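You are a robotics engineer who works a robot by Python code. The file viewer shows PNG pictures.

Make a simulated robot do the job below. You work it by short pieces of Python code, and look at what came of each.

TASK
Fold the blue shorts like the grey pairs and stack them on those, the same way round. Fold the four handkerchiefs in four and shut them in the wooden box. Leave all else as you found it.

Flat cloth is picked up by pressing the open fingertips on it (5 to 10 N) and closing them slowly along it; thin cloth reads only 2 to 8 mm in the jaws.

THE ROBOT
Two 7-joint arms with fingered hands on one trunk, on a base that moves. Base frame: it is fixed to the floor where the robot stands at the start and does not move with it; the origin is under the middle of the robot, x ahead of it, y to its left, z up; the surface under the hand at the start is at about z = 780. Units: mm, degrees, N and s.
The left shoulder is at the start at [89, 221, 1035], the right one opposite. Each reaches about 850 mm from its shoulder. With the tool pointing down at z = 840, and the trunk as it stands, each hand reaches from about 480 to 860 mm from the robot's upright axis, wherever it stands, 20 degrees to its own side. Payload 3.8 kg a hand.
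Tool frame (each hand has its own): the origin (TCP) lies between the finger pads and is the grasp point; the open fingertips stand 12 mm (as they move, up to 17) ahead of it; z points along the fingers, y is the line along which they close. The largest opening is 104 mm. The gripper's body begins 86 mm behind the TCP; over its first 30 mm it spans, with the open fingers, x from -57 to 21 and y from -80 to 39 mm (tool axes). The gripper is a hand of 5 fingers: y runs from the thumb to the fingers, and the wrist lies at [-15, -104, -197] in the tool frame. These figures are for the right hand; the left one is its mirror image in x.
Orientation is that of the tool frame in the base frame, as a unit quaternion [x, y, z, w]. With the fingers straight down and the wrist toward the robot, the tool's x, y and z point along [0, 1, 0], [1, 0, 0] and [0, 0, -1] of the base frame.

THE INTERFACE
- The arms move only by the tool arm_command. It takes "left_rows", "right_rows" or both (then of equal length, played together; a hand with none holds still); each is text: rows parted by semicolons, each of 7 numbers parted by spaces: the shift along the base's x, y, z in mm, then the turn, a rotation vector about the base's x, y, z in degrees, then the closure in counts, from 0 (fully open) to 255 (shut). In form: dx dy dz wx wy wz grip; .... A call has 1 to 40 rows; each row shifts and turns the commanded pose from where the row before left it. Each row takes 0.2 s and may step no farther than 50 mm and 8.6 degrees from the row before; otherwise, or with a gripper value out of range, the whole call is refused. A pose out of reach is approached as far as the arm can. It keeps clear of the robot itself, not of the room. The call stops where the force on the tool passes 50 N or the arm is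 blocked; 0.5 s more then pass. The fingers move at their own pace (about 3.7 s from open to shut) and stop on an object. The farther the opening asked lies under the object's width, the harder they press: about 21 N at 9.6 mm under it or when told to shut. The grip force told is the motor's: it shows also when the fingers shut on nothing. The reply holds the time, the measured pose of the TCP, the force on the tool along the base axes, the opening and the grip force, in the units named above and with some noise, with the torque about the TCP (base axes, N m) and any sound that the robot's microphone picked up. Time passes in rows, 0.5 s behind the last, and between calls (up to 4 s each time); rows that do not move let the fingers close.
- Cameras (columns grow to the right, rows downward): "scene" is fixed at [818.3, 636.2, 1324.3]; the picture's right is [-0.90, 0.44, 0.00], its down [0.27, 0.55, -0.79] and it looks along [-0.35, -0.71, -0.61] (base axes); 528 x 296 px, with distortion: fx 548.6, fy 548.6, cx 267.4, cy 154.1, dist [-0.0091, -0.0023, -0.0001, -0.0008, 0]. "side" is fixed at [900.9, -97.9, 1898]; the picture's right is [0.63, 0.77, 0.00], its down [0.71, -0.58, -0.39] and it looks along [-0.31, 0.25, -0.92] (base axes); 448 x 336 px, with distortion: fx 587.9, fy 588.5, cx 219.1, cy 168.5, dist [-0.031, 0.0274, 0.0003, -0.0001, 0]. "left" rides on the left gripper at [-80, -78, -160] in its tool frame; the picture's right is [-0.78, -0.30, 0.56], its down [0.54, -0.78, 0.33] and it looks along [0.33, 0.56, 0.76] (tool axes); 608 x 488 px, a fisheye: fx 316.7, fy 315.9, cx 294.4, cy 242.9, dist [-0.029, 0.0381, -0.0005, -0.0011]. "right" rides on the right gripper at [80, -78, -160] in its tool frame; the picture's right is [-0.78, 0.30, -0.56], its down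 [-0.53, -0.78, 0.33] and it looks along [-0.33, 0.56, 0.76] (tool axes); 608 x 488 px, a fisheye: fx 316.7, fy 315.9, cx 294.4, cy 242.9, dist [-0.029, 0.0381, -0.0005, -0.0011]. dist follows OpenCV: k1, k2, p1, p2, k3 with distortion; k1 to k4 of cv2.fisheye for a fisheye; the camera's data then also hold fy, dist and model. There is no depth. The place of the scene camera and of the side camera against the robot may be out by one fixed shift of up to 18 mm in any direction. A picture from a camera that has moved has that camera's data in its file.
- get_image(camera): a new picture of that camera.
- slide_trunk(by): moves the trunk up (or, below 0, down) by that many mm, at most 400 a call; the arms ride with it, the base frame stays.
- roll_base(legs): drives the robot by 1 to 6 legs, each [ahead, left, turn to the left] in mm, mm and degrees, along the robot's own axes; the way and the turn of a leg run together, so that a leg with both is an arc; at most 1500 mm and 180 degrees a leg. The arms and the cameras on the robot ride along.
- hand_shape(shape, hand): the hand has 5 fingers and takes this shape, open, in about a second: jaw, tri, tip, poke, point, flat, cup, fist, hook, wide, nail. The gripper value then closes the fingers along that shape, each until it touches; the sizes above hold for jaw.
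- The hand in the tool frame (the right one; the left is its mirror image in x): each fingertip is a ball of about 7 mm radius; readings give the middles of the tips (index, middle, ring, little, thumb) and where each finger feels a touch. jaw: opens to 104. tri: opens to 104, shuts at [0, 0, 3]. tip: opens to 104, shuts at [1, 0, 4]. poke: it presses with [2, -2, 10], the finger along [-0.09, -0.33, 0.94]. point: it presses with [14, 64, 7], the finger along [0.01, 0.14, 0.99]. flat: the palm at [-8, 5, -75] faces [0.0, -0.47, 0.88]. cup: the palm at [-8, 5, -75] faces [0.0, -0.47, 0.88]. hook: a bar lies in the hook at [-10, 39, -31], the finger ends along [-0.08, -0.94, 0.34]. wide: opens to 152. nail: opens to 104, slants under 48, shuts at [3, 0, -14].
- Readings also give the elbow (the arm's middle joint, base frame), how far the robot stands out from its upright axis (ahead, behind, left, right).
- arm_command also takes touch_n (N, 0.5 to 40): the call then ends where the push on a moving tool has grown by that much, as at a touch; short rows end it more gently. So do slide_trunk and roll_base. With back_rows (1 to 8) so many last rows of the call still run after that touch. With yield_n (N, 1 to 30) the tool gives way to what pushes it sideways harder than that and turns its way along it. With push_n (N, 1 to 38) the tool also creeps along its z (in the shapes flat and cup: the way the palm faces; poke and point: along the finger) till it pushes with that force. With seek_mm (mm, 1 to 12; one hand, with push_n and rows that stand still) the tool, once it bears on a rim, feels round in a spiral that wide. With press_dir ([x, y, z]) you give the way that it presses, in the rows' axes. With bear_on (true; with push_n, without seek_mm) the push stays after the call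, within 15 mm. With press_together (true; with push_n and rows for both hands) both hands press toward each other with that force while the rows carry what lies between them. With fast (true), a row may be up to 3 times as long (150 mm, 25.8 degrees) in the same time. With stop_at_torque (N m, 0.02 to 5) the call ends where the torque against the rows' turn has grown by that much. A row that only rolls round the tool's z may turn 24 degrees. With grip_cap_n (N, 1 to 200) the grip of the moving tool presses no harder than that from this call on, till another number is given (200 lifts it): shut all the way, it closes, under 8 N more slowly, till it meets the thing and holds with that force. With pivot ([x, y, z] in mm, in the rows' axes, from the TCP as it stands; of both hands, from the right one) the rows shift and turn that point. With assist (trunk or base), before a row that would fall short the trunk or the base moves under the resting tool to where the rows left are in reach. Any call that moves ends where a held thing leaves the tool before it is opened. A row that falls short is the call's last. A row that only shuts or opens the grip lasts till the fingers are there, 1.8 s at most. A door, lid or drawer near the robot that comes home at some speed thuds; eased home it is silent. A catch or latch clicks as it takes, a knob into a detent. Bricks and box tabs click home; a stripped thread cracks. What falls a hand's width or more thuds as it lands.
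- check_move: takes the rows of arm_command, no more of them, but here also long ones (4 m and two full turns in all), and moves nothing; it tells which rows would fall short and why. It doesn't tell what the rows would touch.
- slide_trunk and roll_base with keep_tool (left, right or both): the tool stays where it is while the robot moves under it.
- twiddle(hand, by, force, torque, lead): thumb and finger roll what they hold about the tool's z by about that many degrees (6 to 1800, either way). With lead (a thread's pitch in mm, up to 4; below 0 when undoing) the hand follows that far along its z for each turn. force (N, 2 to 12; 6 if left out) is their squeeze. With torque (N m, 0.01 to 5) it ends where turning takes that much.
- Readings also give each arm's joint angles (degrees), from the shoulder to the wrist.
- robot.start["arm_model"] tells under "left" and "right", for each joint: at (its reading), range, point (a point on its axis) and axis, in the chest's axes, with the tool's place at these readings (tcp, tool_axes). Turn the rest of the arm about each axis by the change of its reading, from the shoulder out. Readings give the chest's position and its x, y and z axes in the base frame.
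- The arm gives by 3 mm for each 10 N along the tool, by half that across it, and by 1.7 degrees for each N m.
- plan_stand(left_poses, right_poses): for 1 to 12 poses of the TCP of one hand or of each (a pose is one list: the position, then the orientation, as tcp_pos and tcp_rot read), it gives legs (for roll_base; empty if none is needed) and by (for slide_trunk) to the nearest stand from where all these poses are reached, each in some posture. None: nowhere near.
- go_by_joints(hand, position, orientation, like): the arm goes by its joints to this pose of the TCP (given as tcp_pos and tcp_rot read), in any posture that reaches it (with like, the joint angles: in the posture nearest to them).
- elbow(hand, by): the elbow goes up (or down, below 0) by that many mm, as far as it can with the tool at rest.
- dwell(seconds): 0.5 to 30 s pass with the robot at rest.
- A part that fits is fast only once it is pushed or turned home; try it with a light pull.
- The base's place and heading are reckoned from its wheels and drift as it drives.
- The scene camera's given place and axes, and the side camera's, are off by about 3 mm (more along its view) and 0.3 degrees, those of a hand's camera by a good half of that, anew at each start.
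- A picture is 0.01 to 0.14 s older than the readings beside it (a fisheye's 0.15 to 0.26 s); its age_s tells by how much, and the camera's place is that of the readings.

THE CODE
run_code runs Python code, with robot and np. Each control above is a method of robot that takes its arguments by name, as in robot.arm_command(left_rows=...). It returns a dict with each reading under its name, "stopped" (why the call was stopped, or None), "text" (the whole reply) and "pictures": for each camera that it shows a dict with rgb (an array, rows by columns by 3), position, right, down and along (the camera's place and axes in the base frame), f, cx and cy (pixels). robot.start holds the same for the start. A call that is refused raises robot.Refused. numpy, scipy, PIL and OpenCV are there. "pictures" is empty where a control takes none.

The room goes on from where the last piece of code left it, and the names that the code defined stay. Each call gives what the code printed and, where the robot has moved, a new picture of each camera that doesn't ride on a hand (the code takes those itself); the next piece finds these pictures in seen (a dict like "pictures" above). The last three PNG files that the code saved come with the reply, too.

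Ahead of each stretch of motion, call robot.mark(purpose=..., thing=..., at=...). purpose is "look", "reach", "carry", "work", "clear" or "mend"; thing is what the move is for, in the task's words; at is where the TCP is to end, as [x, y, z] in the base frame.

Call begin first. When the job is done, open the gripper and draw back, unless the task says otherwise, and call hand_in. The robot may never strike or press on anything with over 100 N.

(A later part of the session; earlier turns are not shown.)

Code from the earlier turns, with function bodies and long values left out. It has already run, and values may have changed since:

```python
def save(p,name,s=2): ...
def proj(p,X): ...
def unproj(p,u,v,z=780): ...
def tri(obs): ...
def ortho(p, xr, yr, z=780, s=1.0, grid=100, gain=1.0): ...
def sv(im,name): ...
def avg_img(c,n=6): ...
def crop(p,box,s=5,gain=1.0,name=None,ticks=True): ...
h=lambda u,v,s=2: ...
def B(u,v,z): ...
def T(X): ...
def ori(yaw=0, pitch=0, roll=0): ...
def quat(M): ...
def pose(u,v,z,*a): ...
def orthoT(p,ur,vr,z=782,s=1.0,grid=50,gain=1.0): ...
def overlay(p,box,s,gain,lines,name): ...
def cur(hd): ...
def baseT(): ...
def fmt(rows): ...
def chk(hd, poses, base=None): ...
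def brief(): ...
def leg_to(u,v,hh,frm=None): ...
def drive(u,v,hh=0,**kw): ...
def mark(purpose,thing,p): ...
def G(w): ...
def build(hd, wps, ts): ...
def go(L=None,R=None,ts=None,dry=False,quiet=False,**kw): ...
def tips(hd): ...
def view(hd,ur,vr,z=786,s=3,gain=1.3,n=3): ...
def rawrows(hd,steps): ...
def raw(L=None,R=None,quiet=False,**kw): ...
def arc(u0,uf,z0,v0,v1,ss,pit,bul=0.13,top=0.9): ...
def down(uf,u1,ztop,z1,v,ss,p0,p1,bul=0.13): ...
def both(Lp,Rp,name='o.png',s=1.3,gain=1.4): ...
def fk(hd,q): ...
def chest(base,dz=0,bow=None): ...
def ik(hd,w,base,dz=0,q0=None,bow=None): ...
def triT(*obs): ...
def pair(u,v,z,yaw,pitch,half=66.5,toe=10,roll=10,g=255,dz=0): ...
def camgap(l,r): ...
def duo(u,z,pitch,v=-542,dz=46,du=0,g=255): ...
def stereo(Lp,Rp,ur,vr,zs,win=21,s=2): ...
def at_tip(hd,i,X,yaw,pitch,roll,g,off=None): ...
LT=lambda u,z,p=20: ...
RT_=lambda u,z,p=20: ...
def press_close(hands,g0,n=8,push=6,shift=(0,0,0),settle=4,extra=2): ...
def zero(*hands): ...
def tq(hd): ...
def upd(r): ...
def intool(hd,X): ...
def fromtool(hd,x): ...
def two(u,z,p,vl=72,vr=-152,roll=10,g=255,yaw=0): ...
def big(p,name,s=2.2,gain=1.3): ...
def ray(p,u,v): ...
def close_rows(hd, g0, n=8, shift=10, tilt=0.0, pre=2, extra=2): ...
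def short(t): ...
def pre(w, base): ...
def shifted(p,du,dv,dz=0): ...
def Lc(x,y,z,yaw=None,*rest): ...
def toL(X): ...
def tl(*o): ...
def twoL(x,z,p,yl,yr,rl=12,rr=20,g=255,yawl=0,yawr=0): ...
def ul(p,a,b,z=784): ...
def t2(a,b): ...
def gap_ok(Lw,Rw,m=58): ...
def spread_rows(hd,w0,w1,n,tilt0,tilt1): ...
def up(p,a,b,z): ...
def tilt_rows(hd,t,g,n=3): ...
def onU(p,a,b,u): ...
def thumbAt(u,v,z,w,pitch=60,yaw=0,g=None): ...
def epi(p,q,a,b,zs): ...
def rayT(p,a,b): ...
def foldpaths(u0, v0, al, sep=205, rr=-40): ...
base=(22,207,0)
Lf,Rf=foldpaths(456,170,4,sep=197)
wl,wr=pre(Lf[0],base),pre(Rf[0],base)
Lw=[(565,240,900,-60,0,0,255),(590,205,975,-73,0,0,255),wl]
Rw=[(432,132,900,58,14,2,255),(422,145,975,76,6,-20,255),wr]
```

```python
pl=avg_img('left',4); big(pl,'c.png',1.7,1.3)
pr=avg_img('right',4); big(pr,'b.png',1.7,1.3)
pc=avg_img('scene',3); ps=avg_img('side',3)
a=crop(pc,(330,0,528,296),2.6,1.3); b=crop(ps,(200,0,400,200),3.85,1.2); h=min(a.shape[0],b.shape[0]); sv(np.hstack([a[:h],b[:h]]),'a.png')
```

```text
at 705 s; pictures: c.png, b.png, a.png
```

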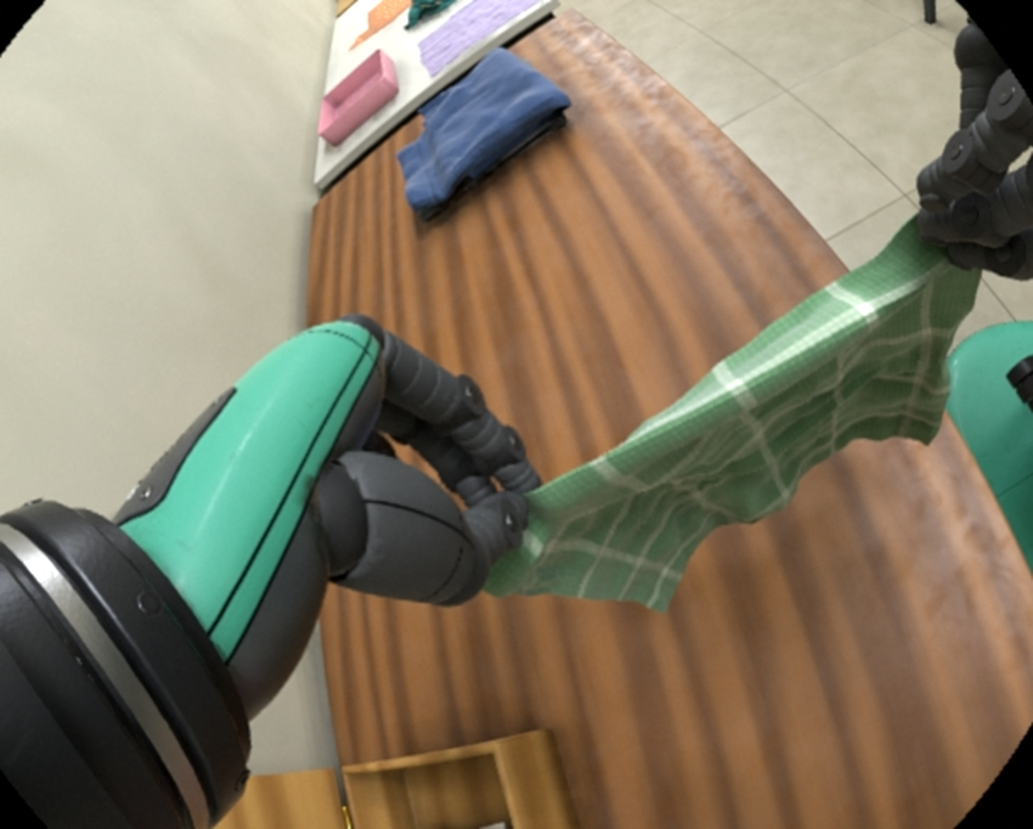

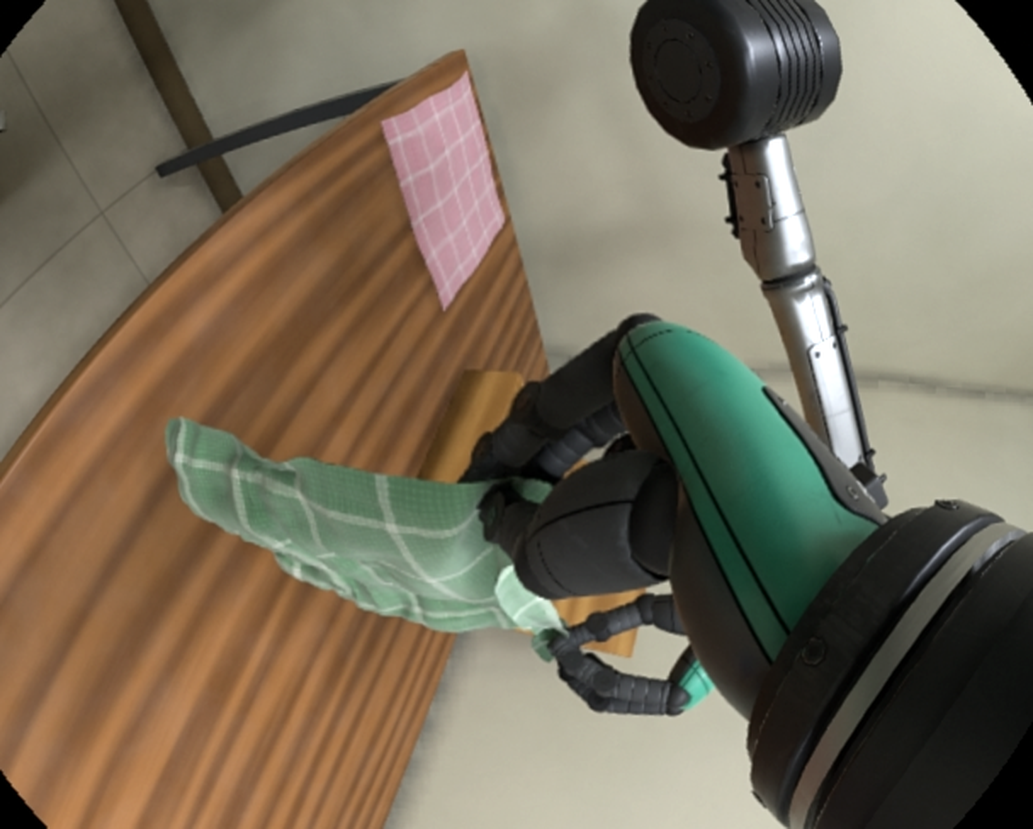

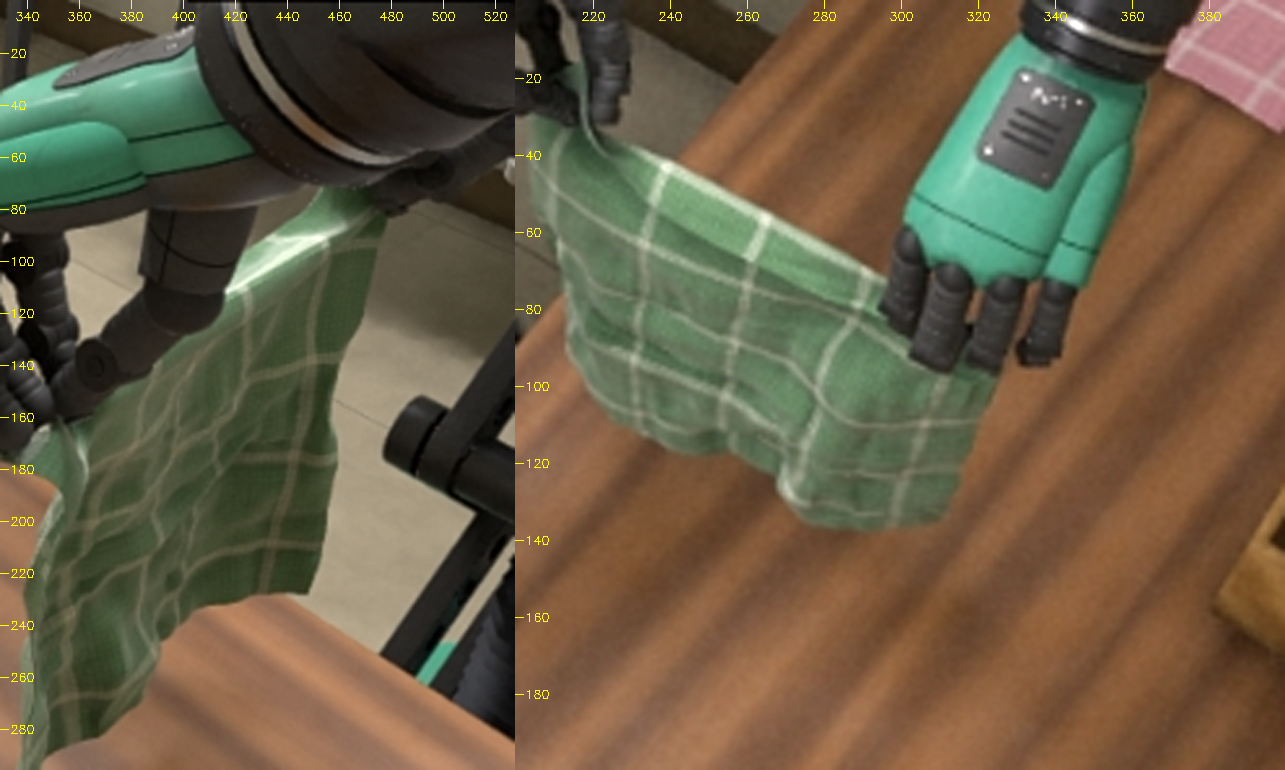

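```python
PS=shifted(ps,-6,-24)
print(triT((pl,930/1.7,443/1.7),(pr,172/1.7,420/1.7)),triT((pl,667/1.7,610/1.7),(PS,311,135)))
al=4; a=np.radians(al); e=np.array([np.cos(a),np.sin(a)]); n=np.array([-np.sin(a),np.cos(a)]); o2=np.array([456,170]); sep=200
prof=[(-22,1030),(0,1007),(35,996),(85,966),(130,925),(156,888)]
Lw=[(*(o2+e*sep+n*s),z,-89+al,0,0,255) for s,z in prof]; Rw=[(*(o2+n*s),z,88+al,0,-40,255) for s,z in prof]
mark('work','mint handkerchief',Lw[-1])
go(L=Lw,R=Rw,ts=[3,6,9,13,17,21])
pl=avg_img('left',4); sv(orthoT(pl,(400,740),(100,400),785,3,grid=20,gain=1.2),'c.png')
pr=avg_img('right',4); sv(orthoT(pr,(400,740),(100,400),786,3,grid=20,gain=1.2),'b.png')
ps=avg_img('side',4); PS=shifted(ps,-6,-24); sv(orthoT(PS,(400,740),(100,400),785,3,grid=20,gain=1.2),'a.png')
```

```text
(array([453.8, 176.2, 838.4]), array([2.4, 2.4])) (array([674.3, 199.1, 817.7]), array([2.5, 2.5]))
t709.4 base[ 20.2 211.6   0. ] l: p[644.8 339.9 887.6] F[-0.7  0.7  0.3] w5.1 gf21.0 | r: p[446.1 326.1 887. ] F[1.  0.5 0.7] w1.4 gf21.4
at 709 s; pictures: scene, side, c.png, b.png, a.png
```

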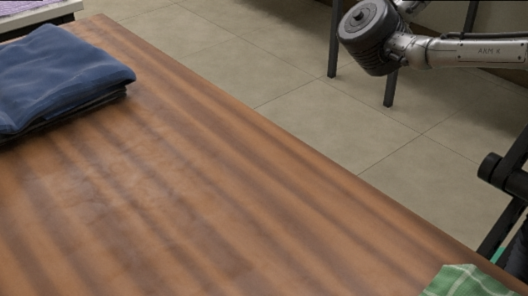

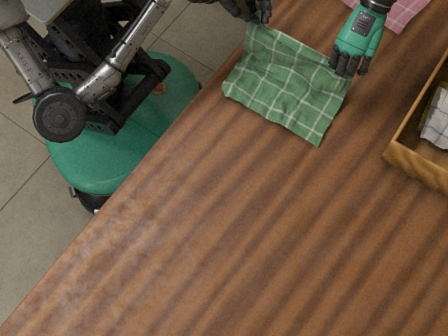

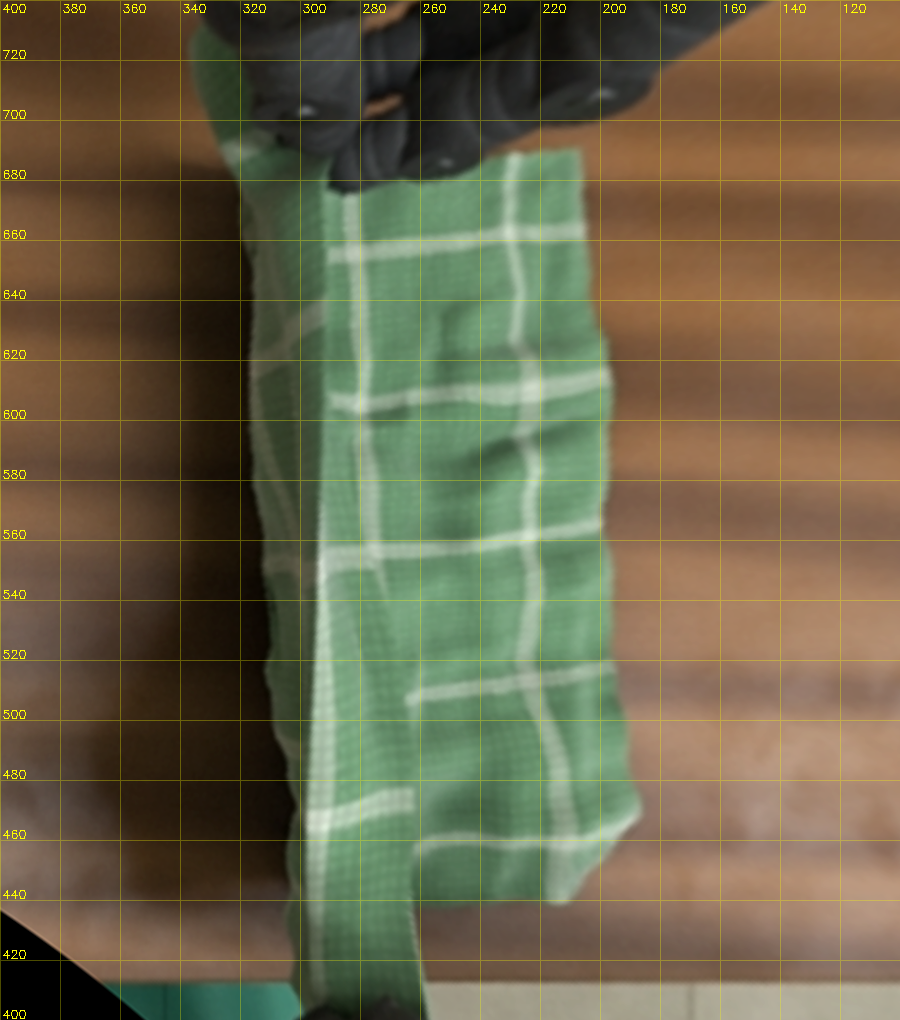

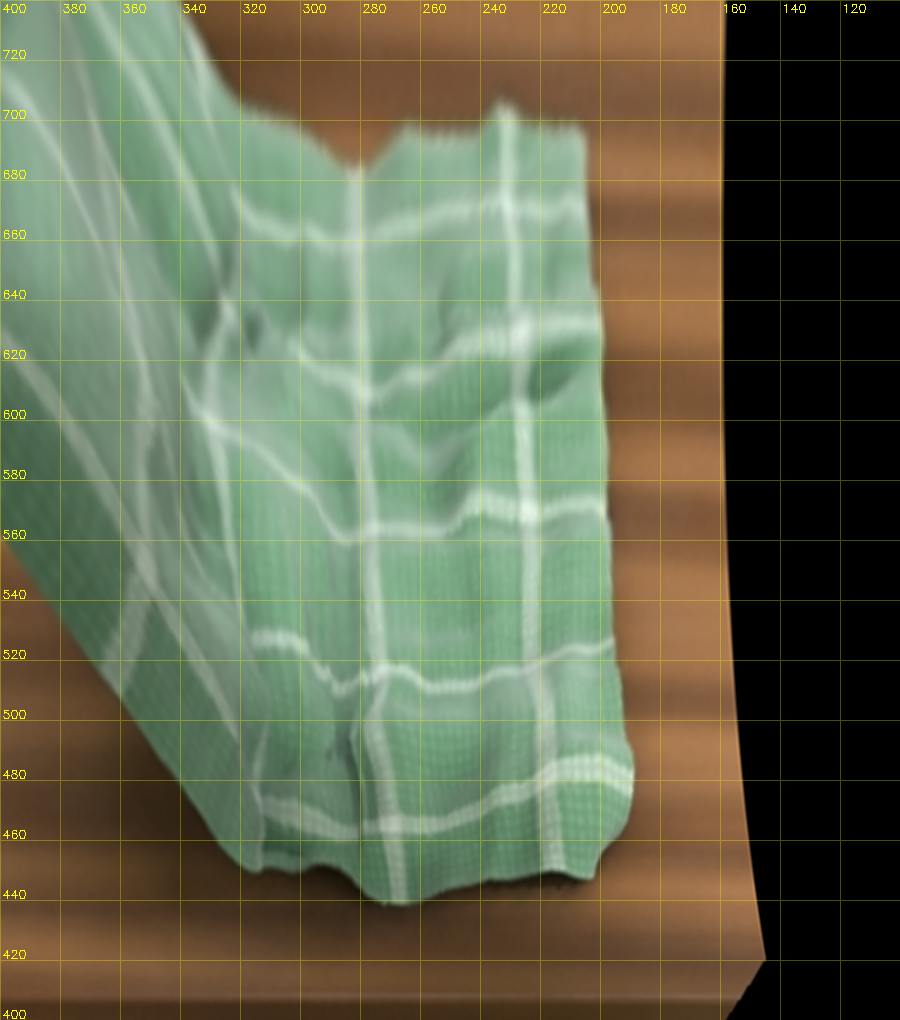

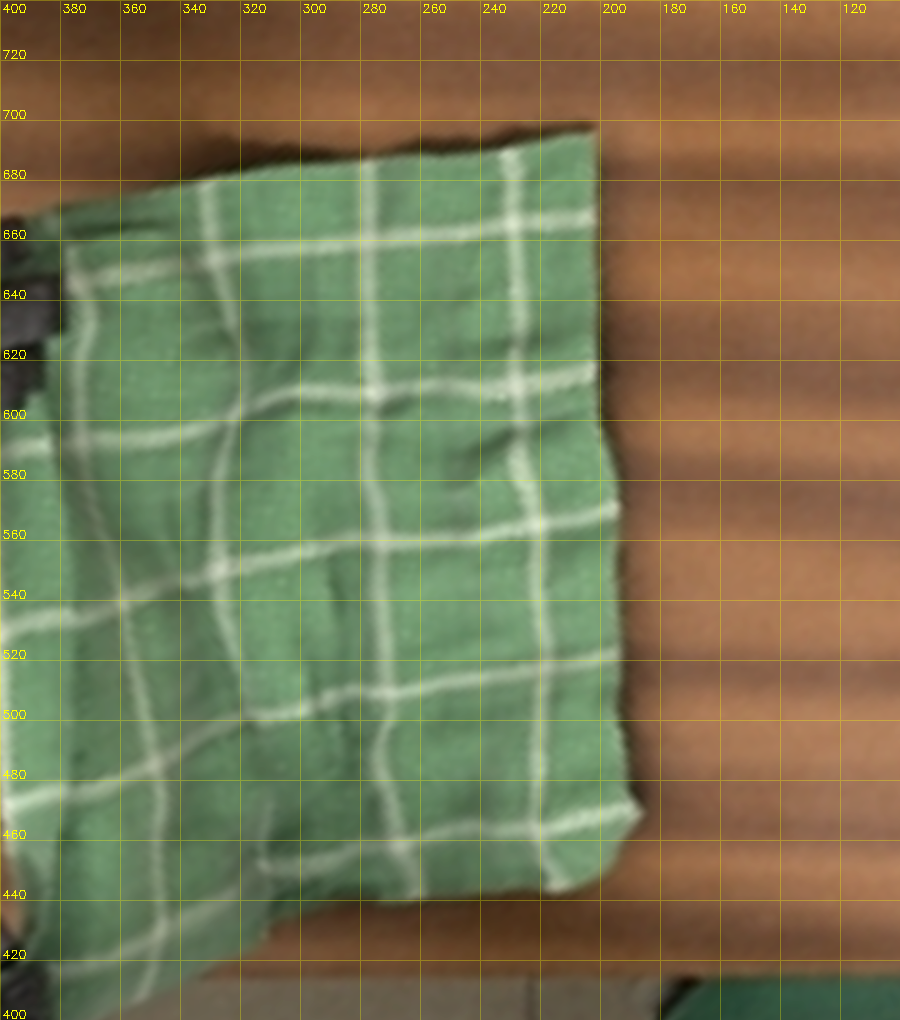

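```python
Lw=[(652,290,880,-85,-2,0,255),(659,256,845,-85,-3,0,255),(663,240,802,-85,-3,0,255)]
Rw=[(452,275,882,92,12,-40,255),(458,238,848,92,23,-40,255),(462,220,808,92,28,-40,255)]
mark('work','mint handkerchief',Lw[-1])
go(L=Lw,R=Rw,ts=[4,8,13])
pl=avg_img('left',4); sv(orthoT(pl,(400,740),(100,400),789,3,grid=20,gain=1.2),'c.png')
pr=avg_img('right',4); crop(pr,(150,100,450,400),3.3,1.3,'b.png')
ps=avg_img('side',4); PS=shifted(ps,-6,-24); sv(orthoT(PS,(400,740),(100,400),789,3,grid=20,gain=1.2),'a.png')
```

```text
t712.3 base[ 20.2 211.5   0. ] l: p[662.8 239.9 801.9] F[-1.8  0.1  0.2] w5.1 gf20.7 | r: p[462.5 219.6 808.2] F[2.  0.8 0.7] w1.1 gf20.6
at 712 s; pictures: scene, side, c.png, b.png, a.png
```

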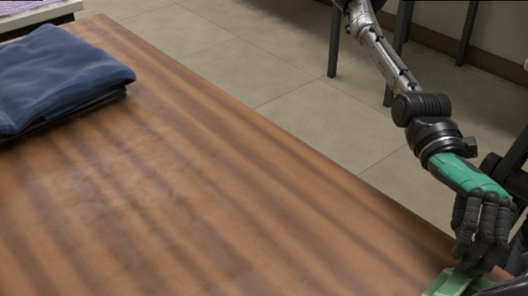

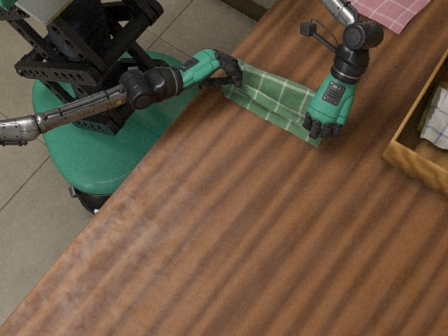

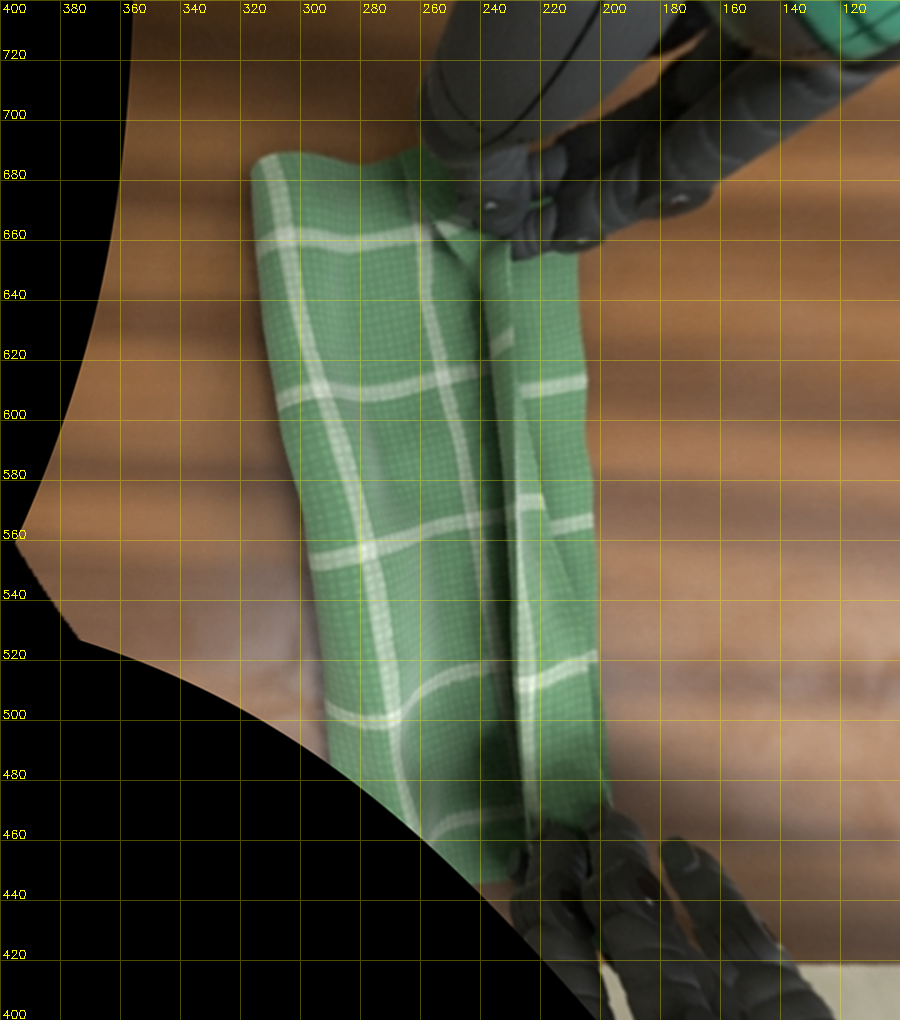

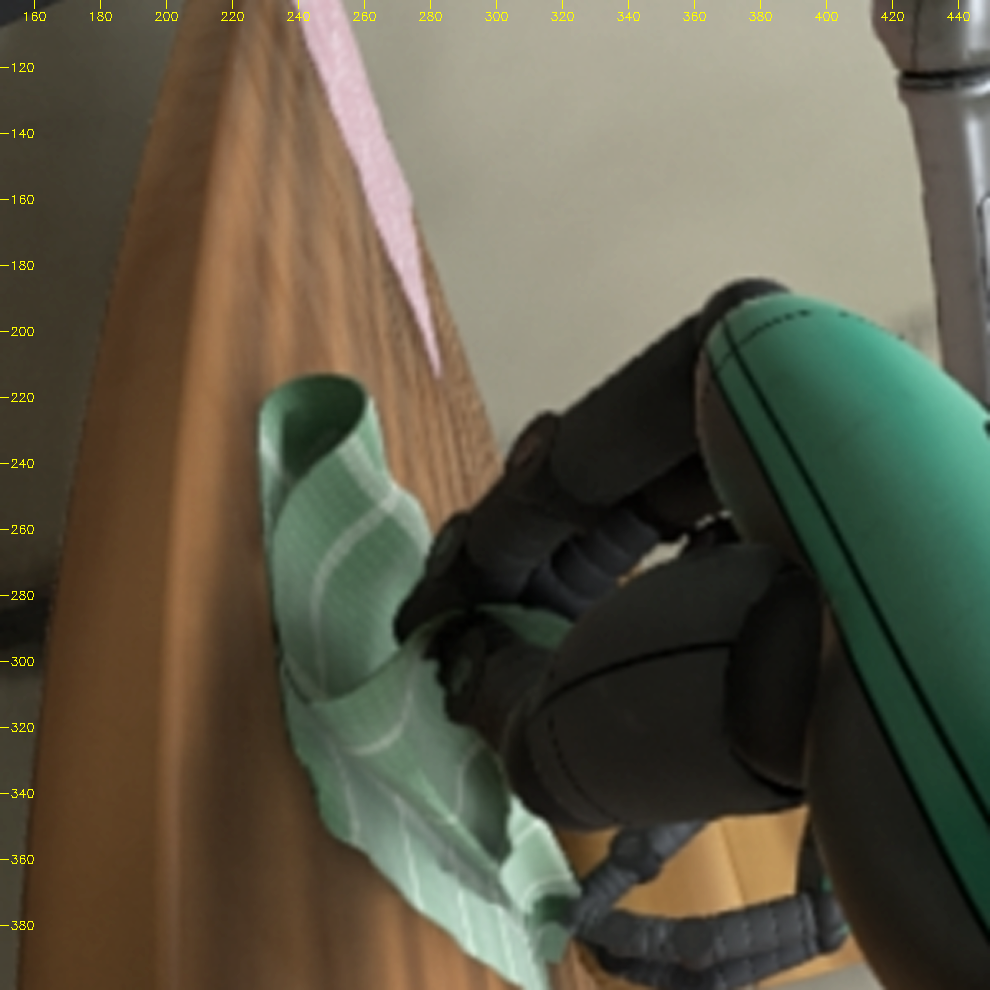

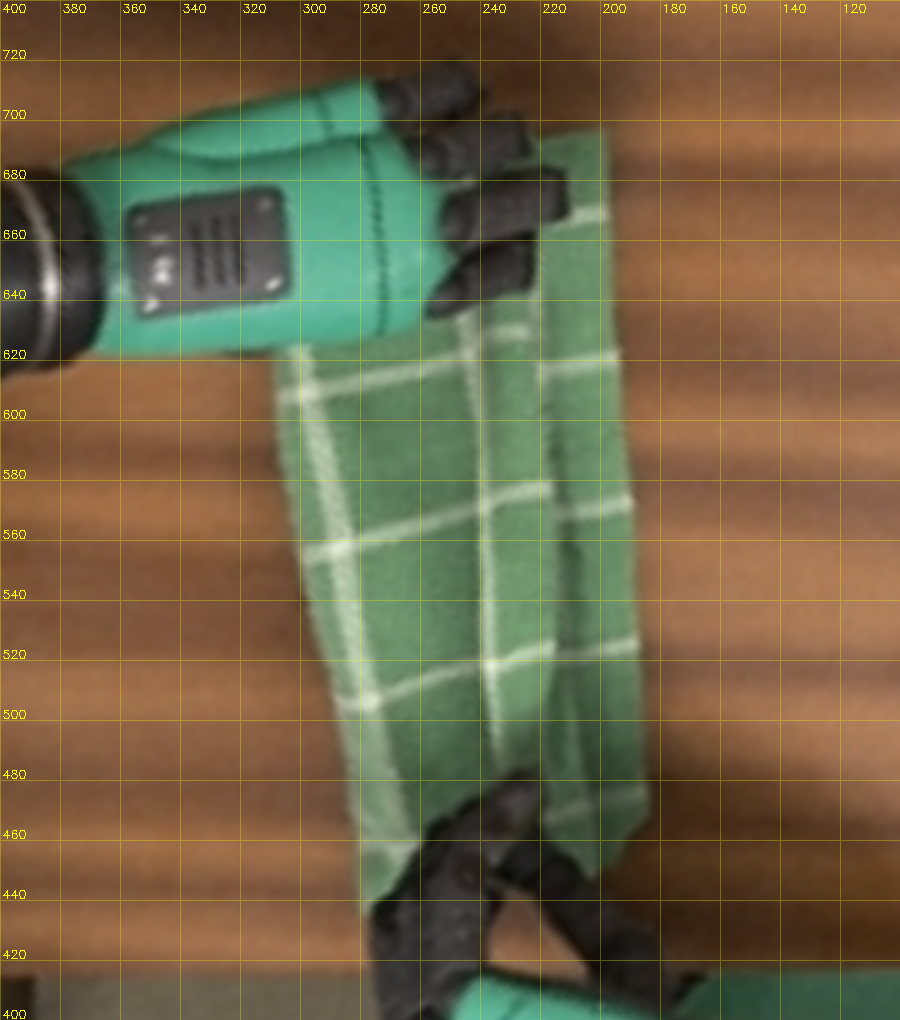

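```python
mark('mend','mint handkerchief',(662,239,801))
prof=[(222,852,20),(255,893,10),(292,917,0),(330,886,0),(308,880,6),(288,868,12),(260,841,20),(236,817,26),(222,806,28)]
Rw=[(462-(v-220)*0.07,v,z,92,pt,-40,255) for v,z,pt in prof]
Lw=[(660-(v-220)*0.07,v+16,z-(4 if z<830 else 2),-85,-2,0,255) for v,z,pt in prof]
go(L=Lw,R=Rw,ts=[4,7,10,14,17,19,22,25,28])
pl=avg_img('left',4); sv(orthoT(pl,(400,740),(100,400),789,3,grid=20,gain=1.2),'c.png')
pr=avg_img('right',4); crop(pr,(150,100,450,400),3.3,1.3,'b.png')
ps=avg_img('side',4); PS=shifted(ps,-8,-20); sv(orthoT(PS,(400,740),(100,400),789,3,grid=20,gain=1.2),'a.png')
```

```text
t719.0 base[ 20.2 211.5   0. ] l: p[660.8 237.6 802.1] F[-0.7  0.2  0.5] w5.1 gf21.0 | r: p[461.3 222.  806.5] F[1.2 0.3 0.6] w1.1 gf21.3
at 719 s; pictures: scene, side, c.png, b.png, a.png
```

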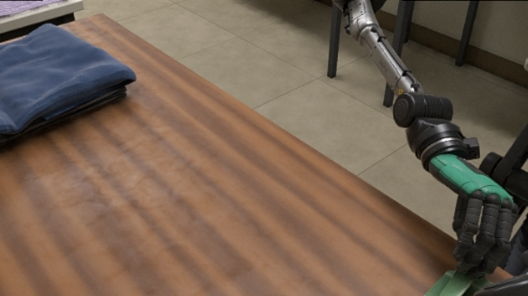

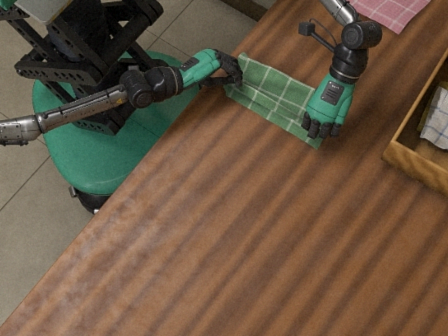

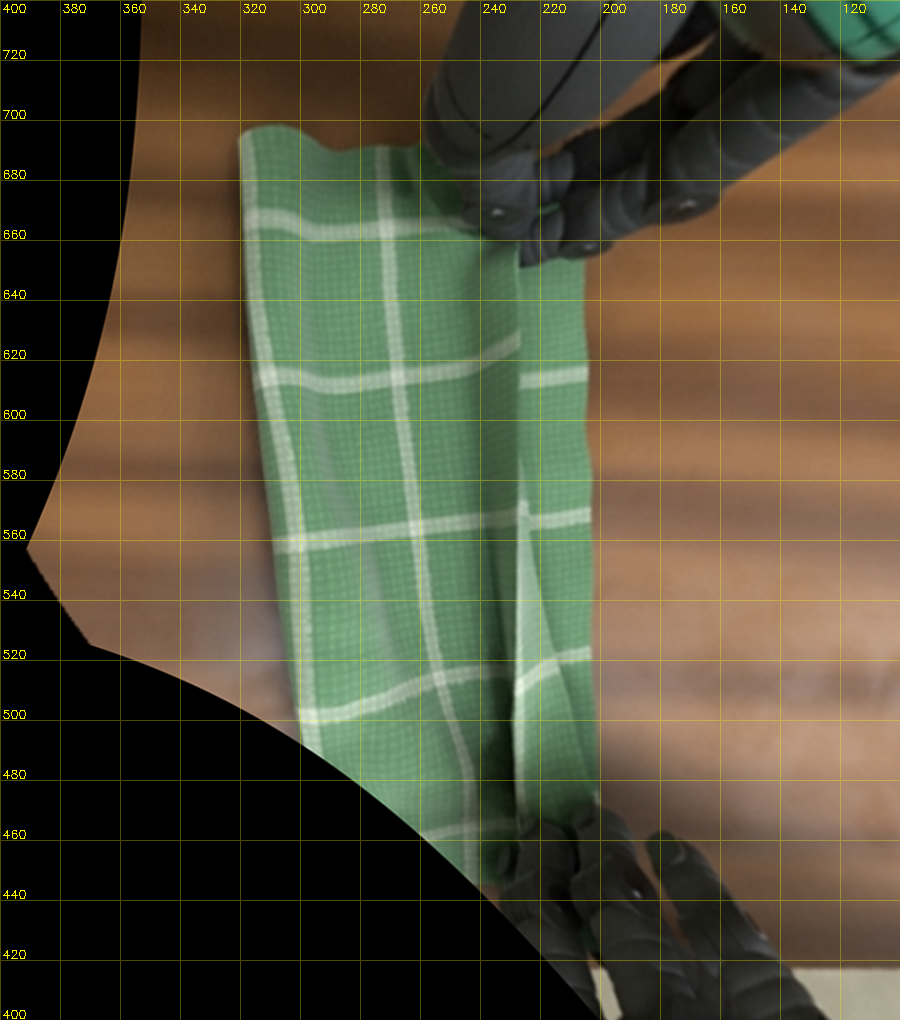

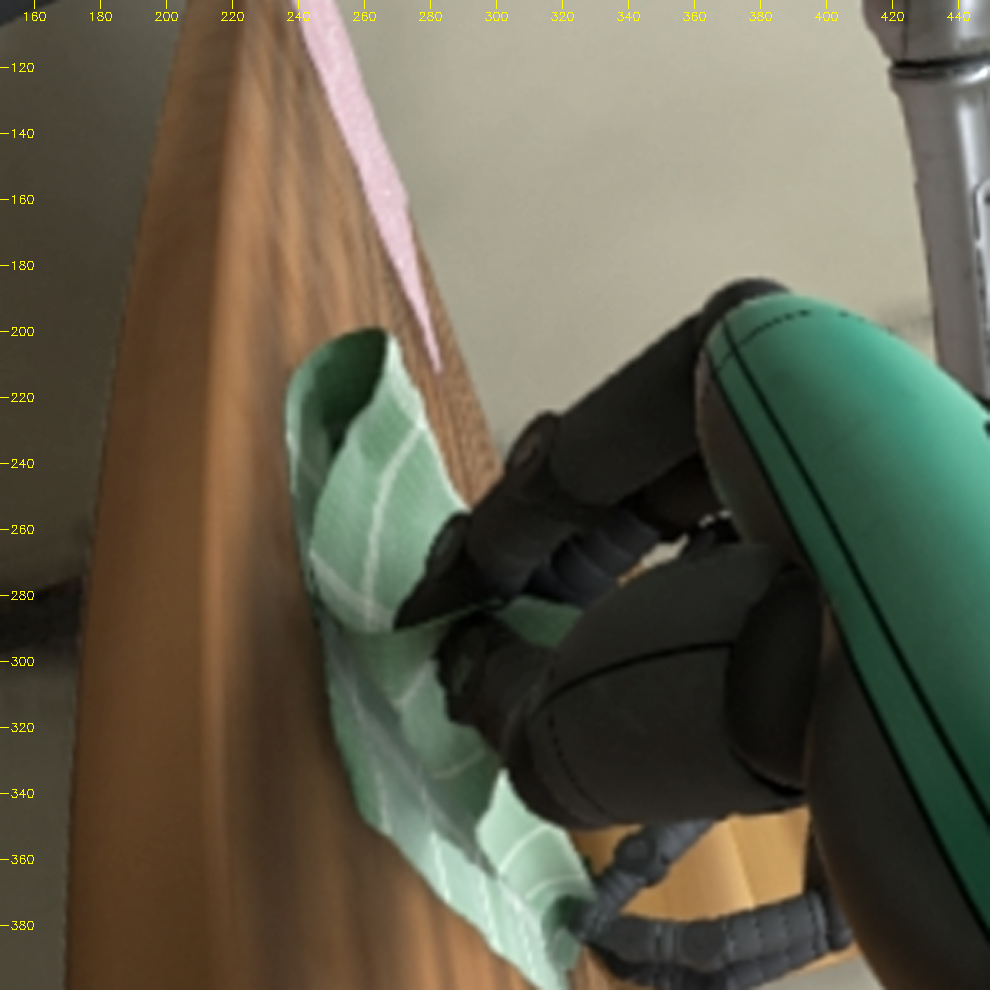

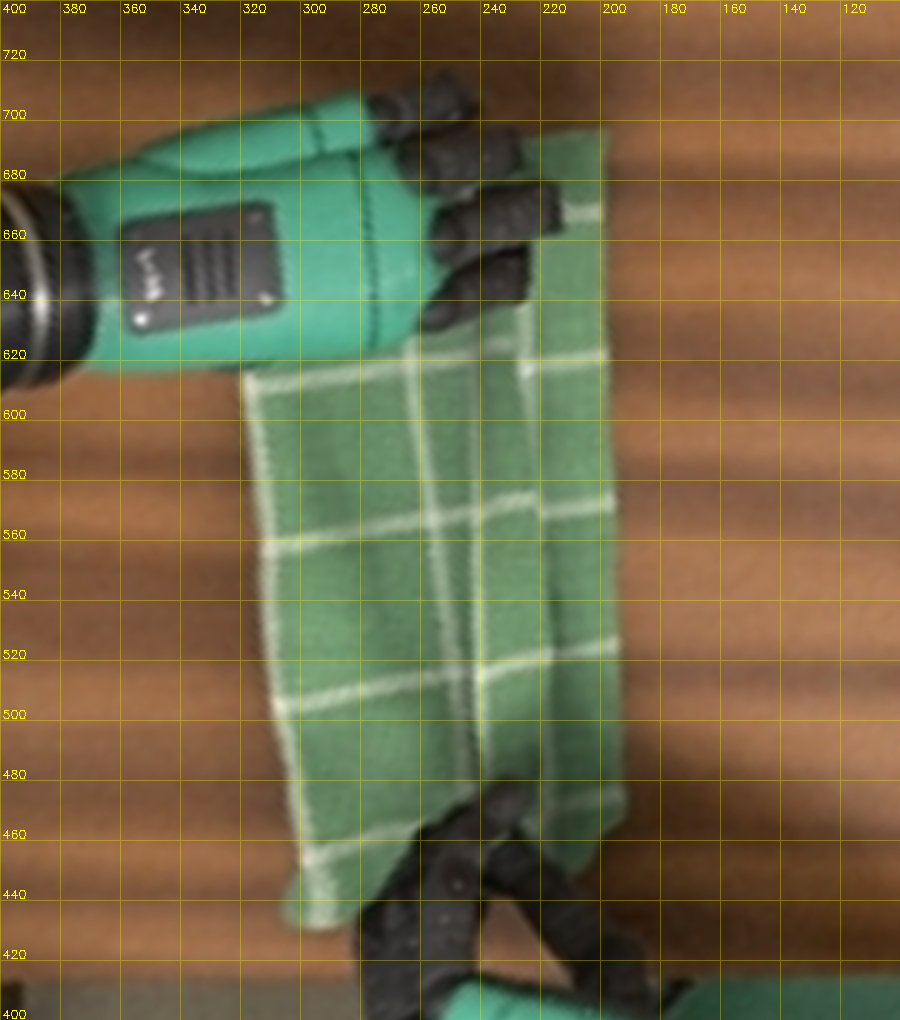

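```python
mark('work','mint handkerchief',(660,249,796))
go(L=[(660,241,797,-85,0,0,255),(659,249,796,-85,0,0,255)],R=[(461,226,800,92,30,-40,255),(460,238,799,92,32,-40,255)],ts=[2,5])
pl=avg_img('left',4); sv(orthoT(pl,(400,740),(100,400),789,3,grid=20,gain=1.2),'c.png')
pr=avg_img('right',4); crop(pr,(150,100,450,400),3.3,1.3,'b.png')
ps=avg_img('side',4); PS=shifted(ps,-8,-20); sv(orthoT(PS,(400,740),(100,400),789,3,grid=20,gain=1.2),'a.png')
```

```text
t720.5 base[ 20.2 211.5   0. ] l: p[658.8 249.8 796. ] F[-0.9  0.2  0.4] w5.1 gf20.7 | r: p[460.  238.2 798.9] F[1.  0.4 0.4] w1.1 gf20.9
at 720 s; pictures: scene, side, c.png, b.png, a.png
```

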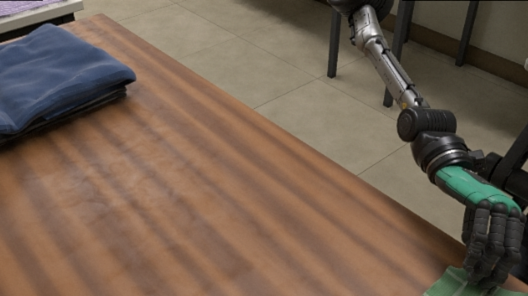

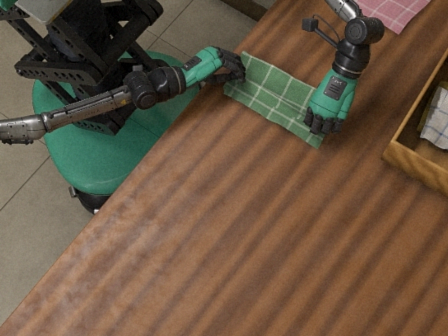

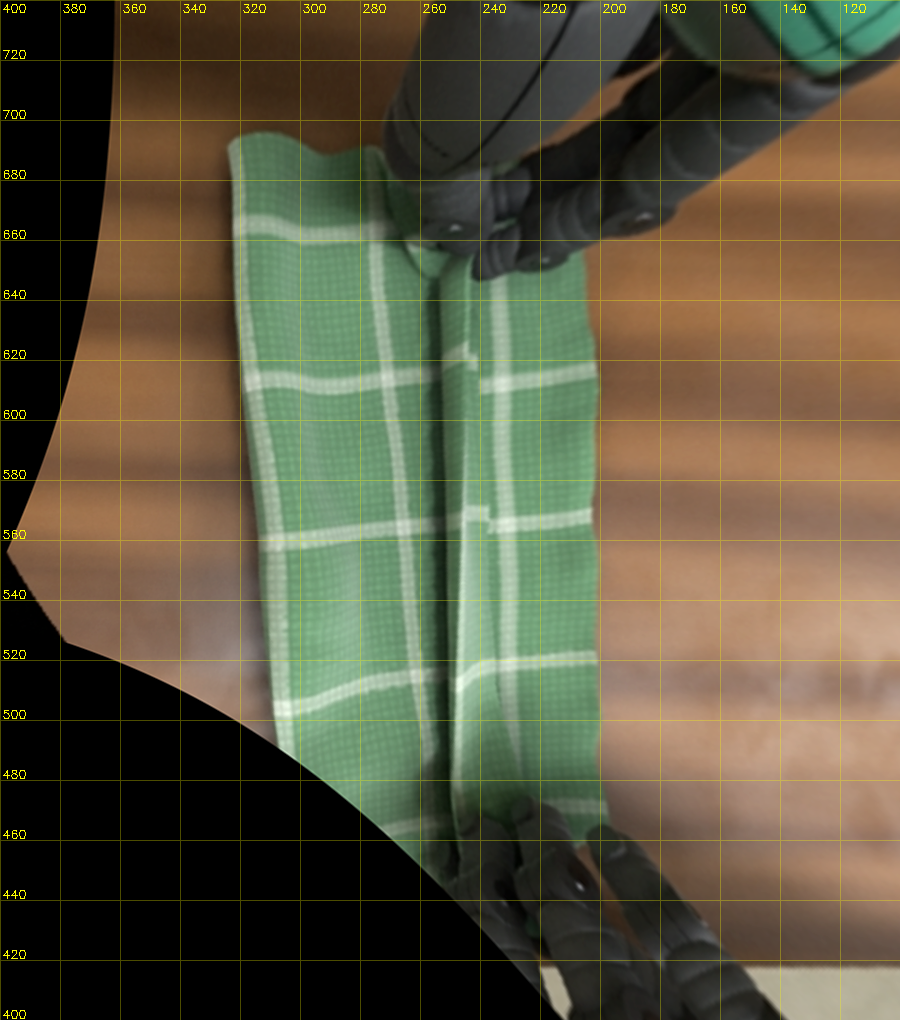

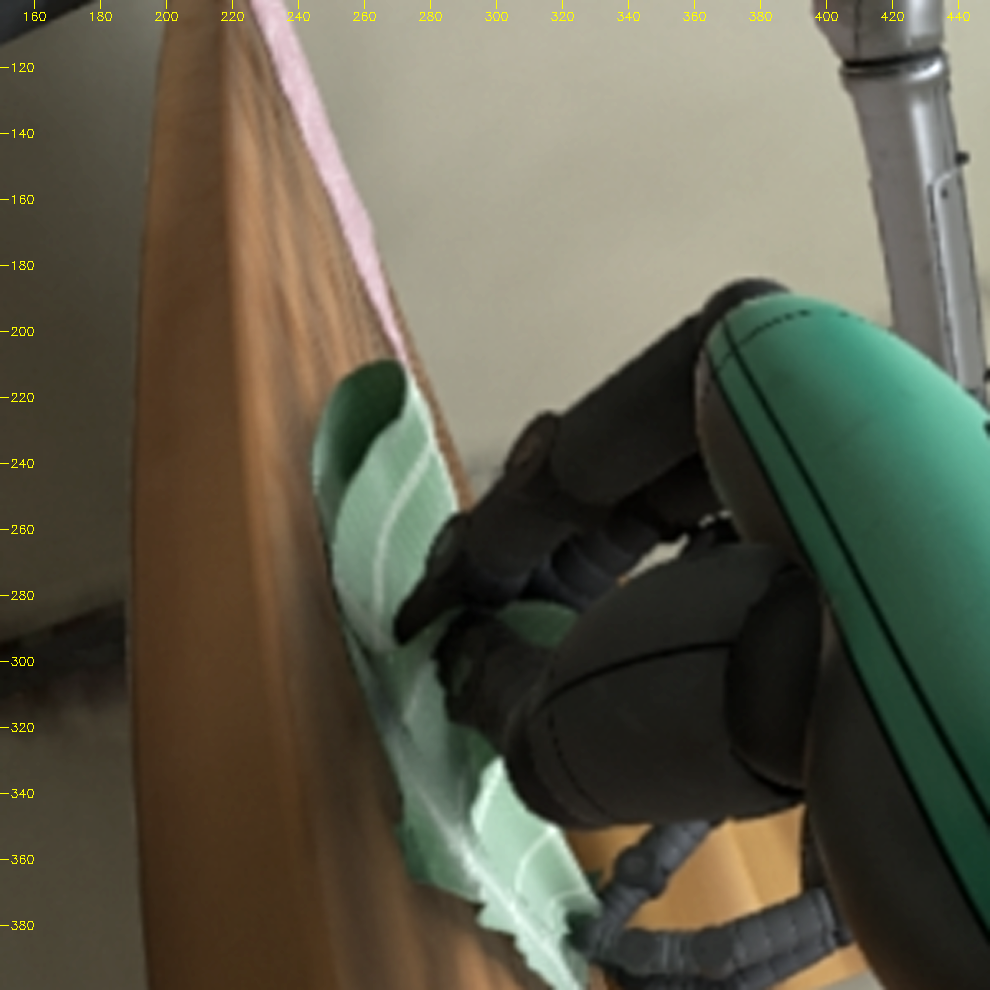

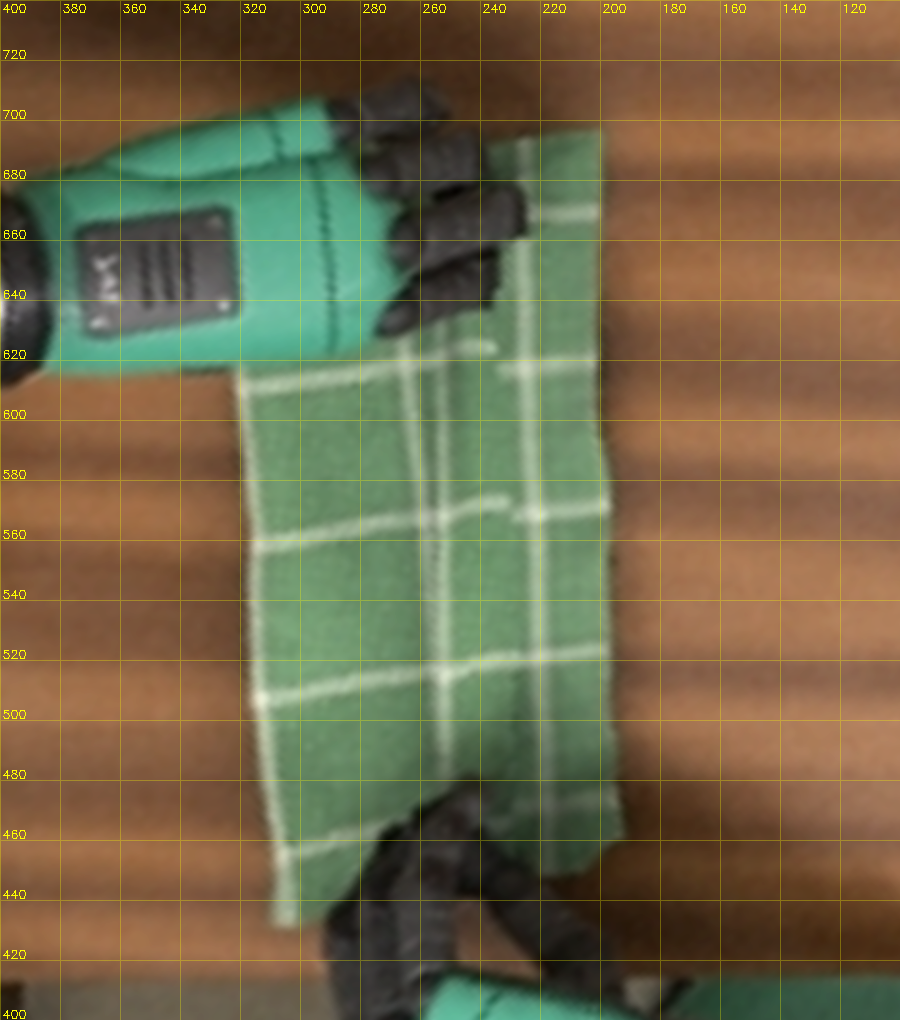

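```python
mark('clear','mint handkerchief',(640,230,850))
Lw=[(660,231,796,-85,-1,0,255),(661.5,214,795,-85,-2,0,G(32)),(661,206,803,-85,-2,0,G(42)),(650,225,850,-75,0,0,G(60))]
Rw=[(461,211,800,92,32,-40,255),(459,200,806,92,30,-40,G(22)),(455,178,816,92,28,-40,G(34)),(455,130,880,80,18,-25,G(38))]
go(L=Lw,R=Rw,ts=[4,10,13,18])
pl=avg_img('left',4); sv(orthoT(pl,(400,740),(100,400),789,3,grid=20,gain=1.2),'c.png')
pr=avg_img('right',4); big(pr,'b.png',1.7,1.3)
ps=avg_img('side',4); PS=shifted(ps,-8,-20); sv(orthoT(PS,(400,740),(100,400),789,3,grid=20,gain=1.2),'a.png')
```

```text
t724.5 base[ 20.2 211.5   0. ] l: p[649.5 225.  850.4] F[0.  0.1 0.4] w58.3 gf0.1 | r: p[454.2 129.4 880.4] F[-0.   0.3  0.8] w38.3 gf0.0
at 724 s; pictures: scene, side, c.png, b.png, a.png
```

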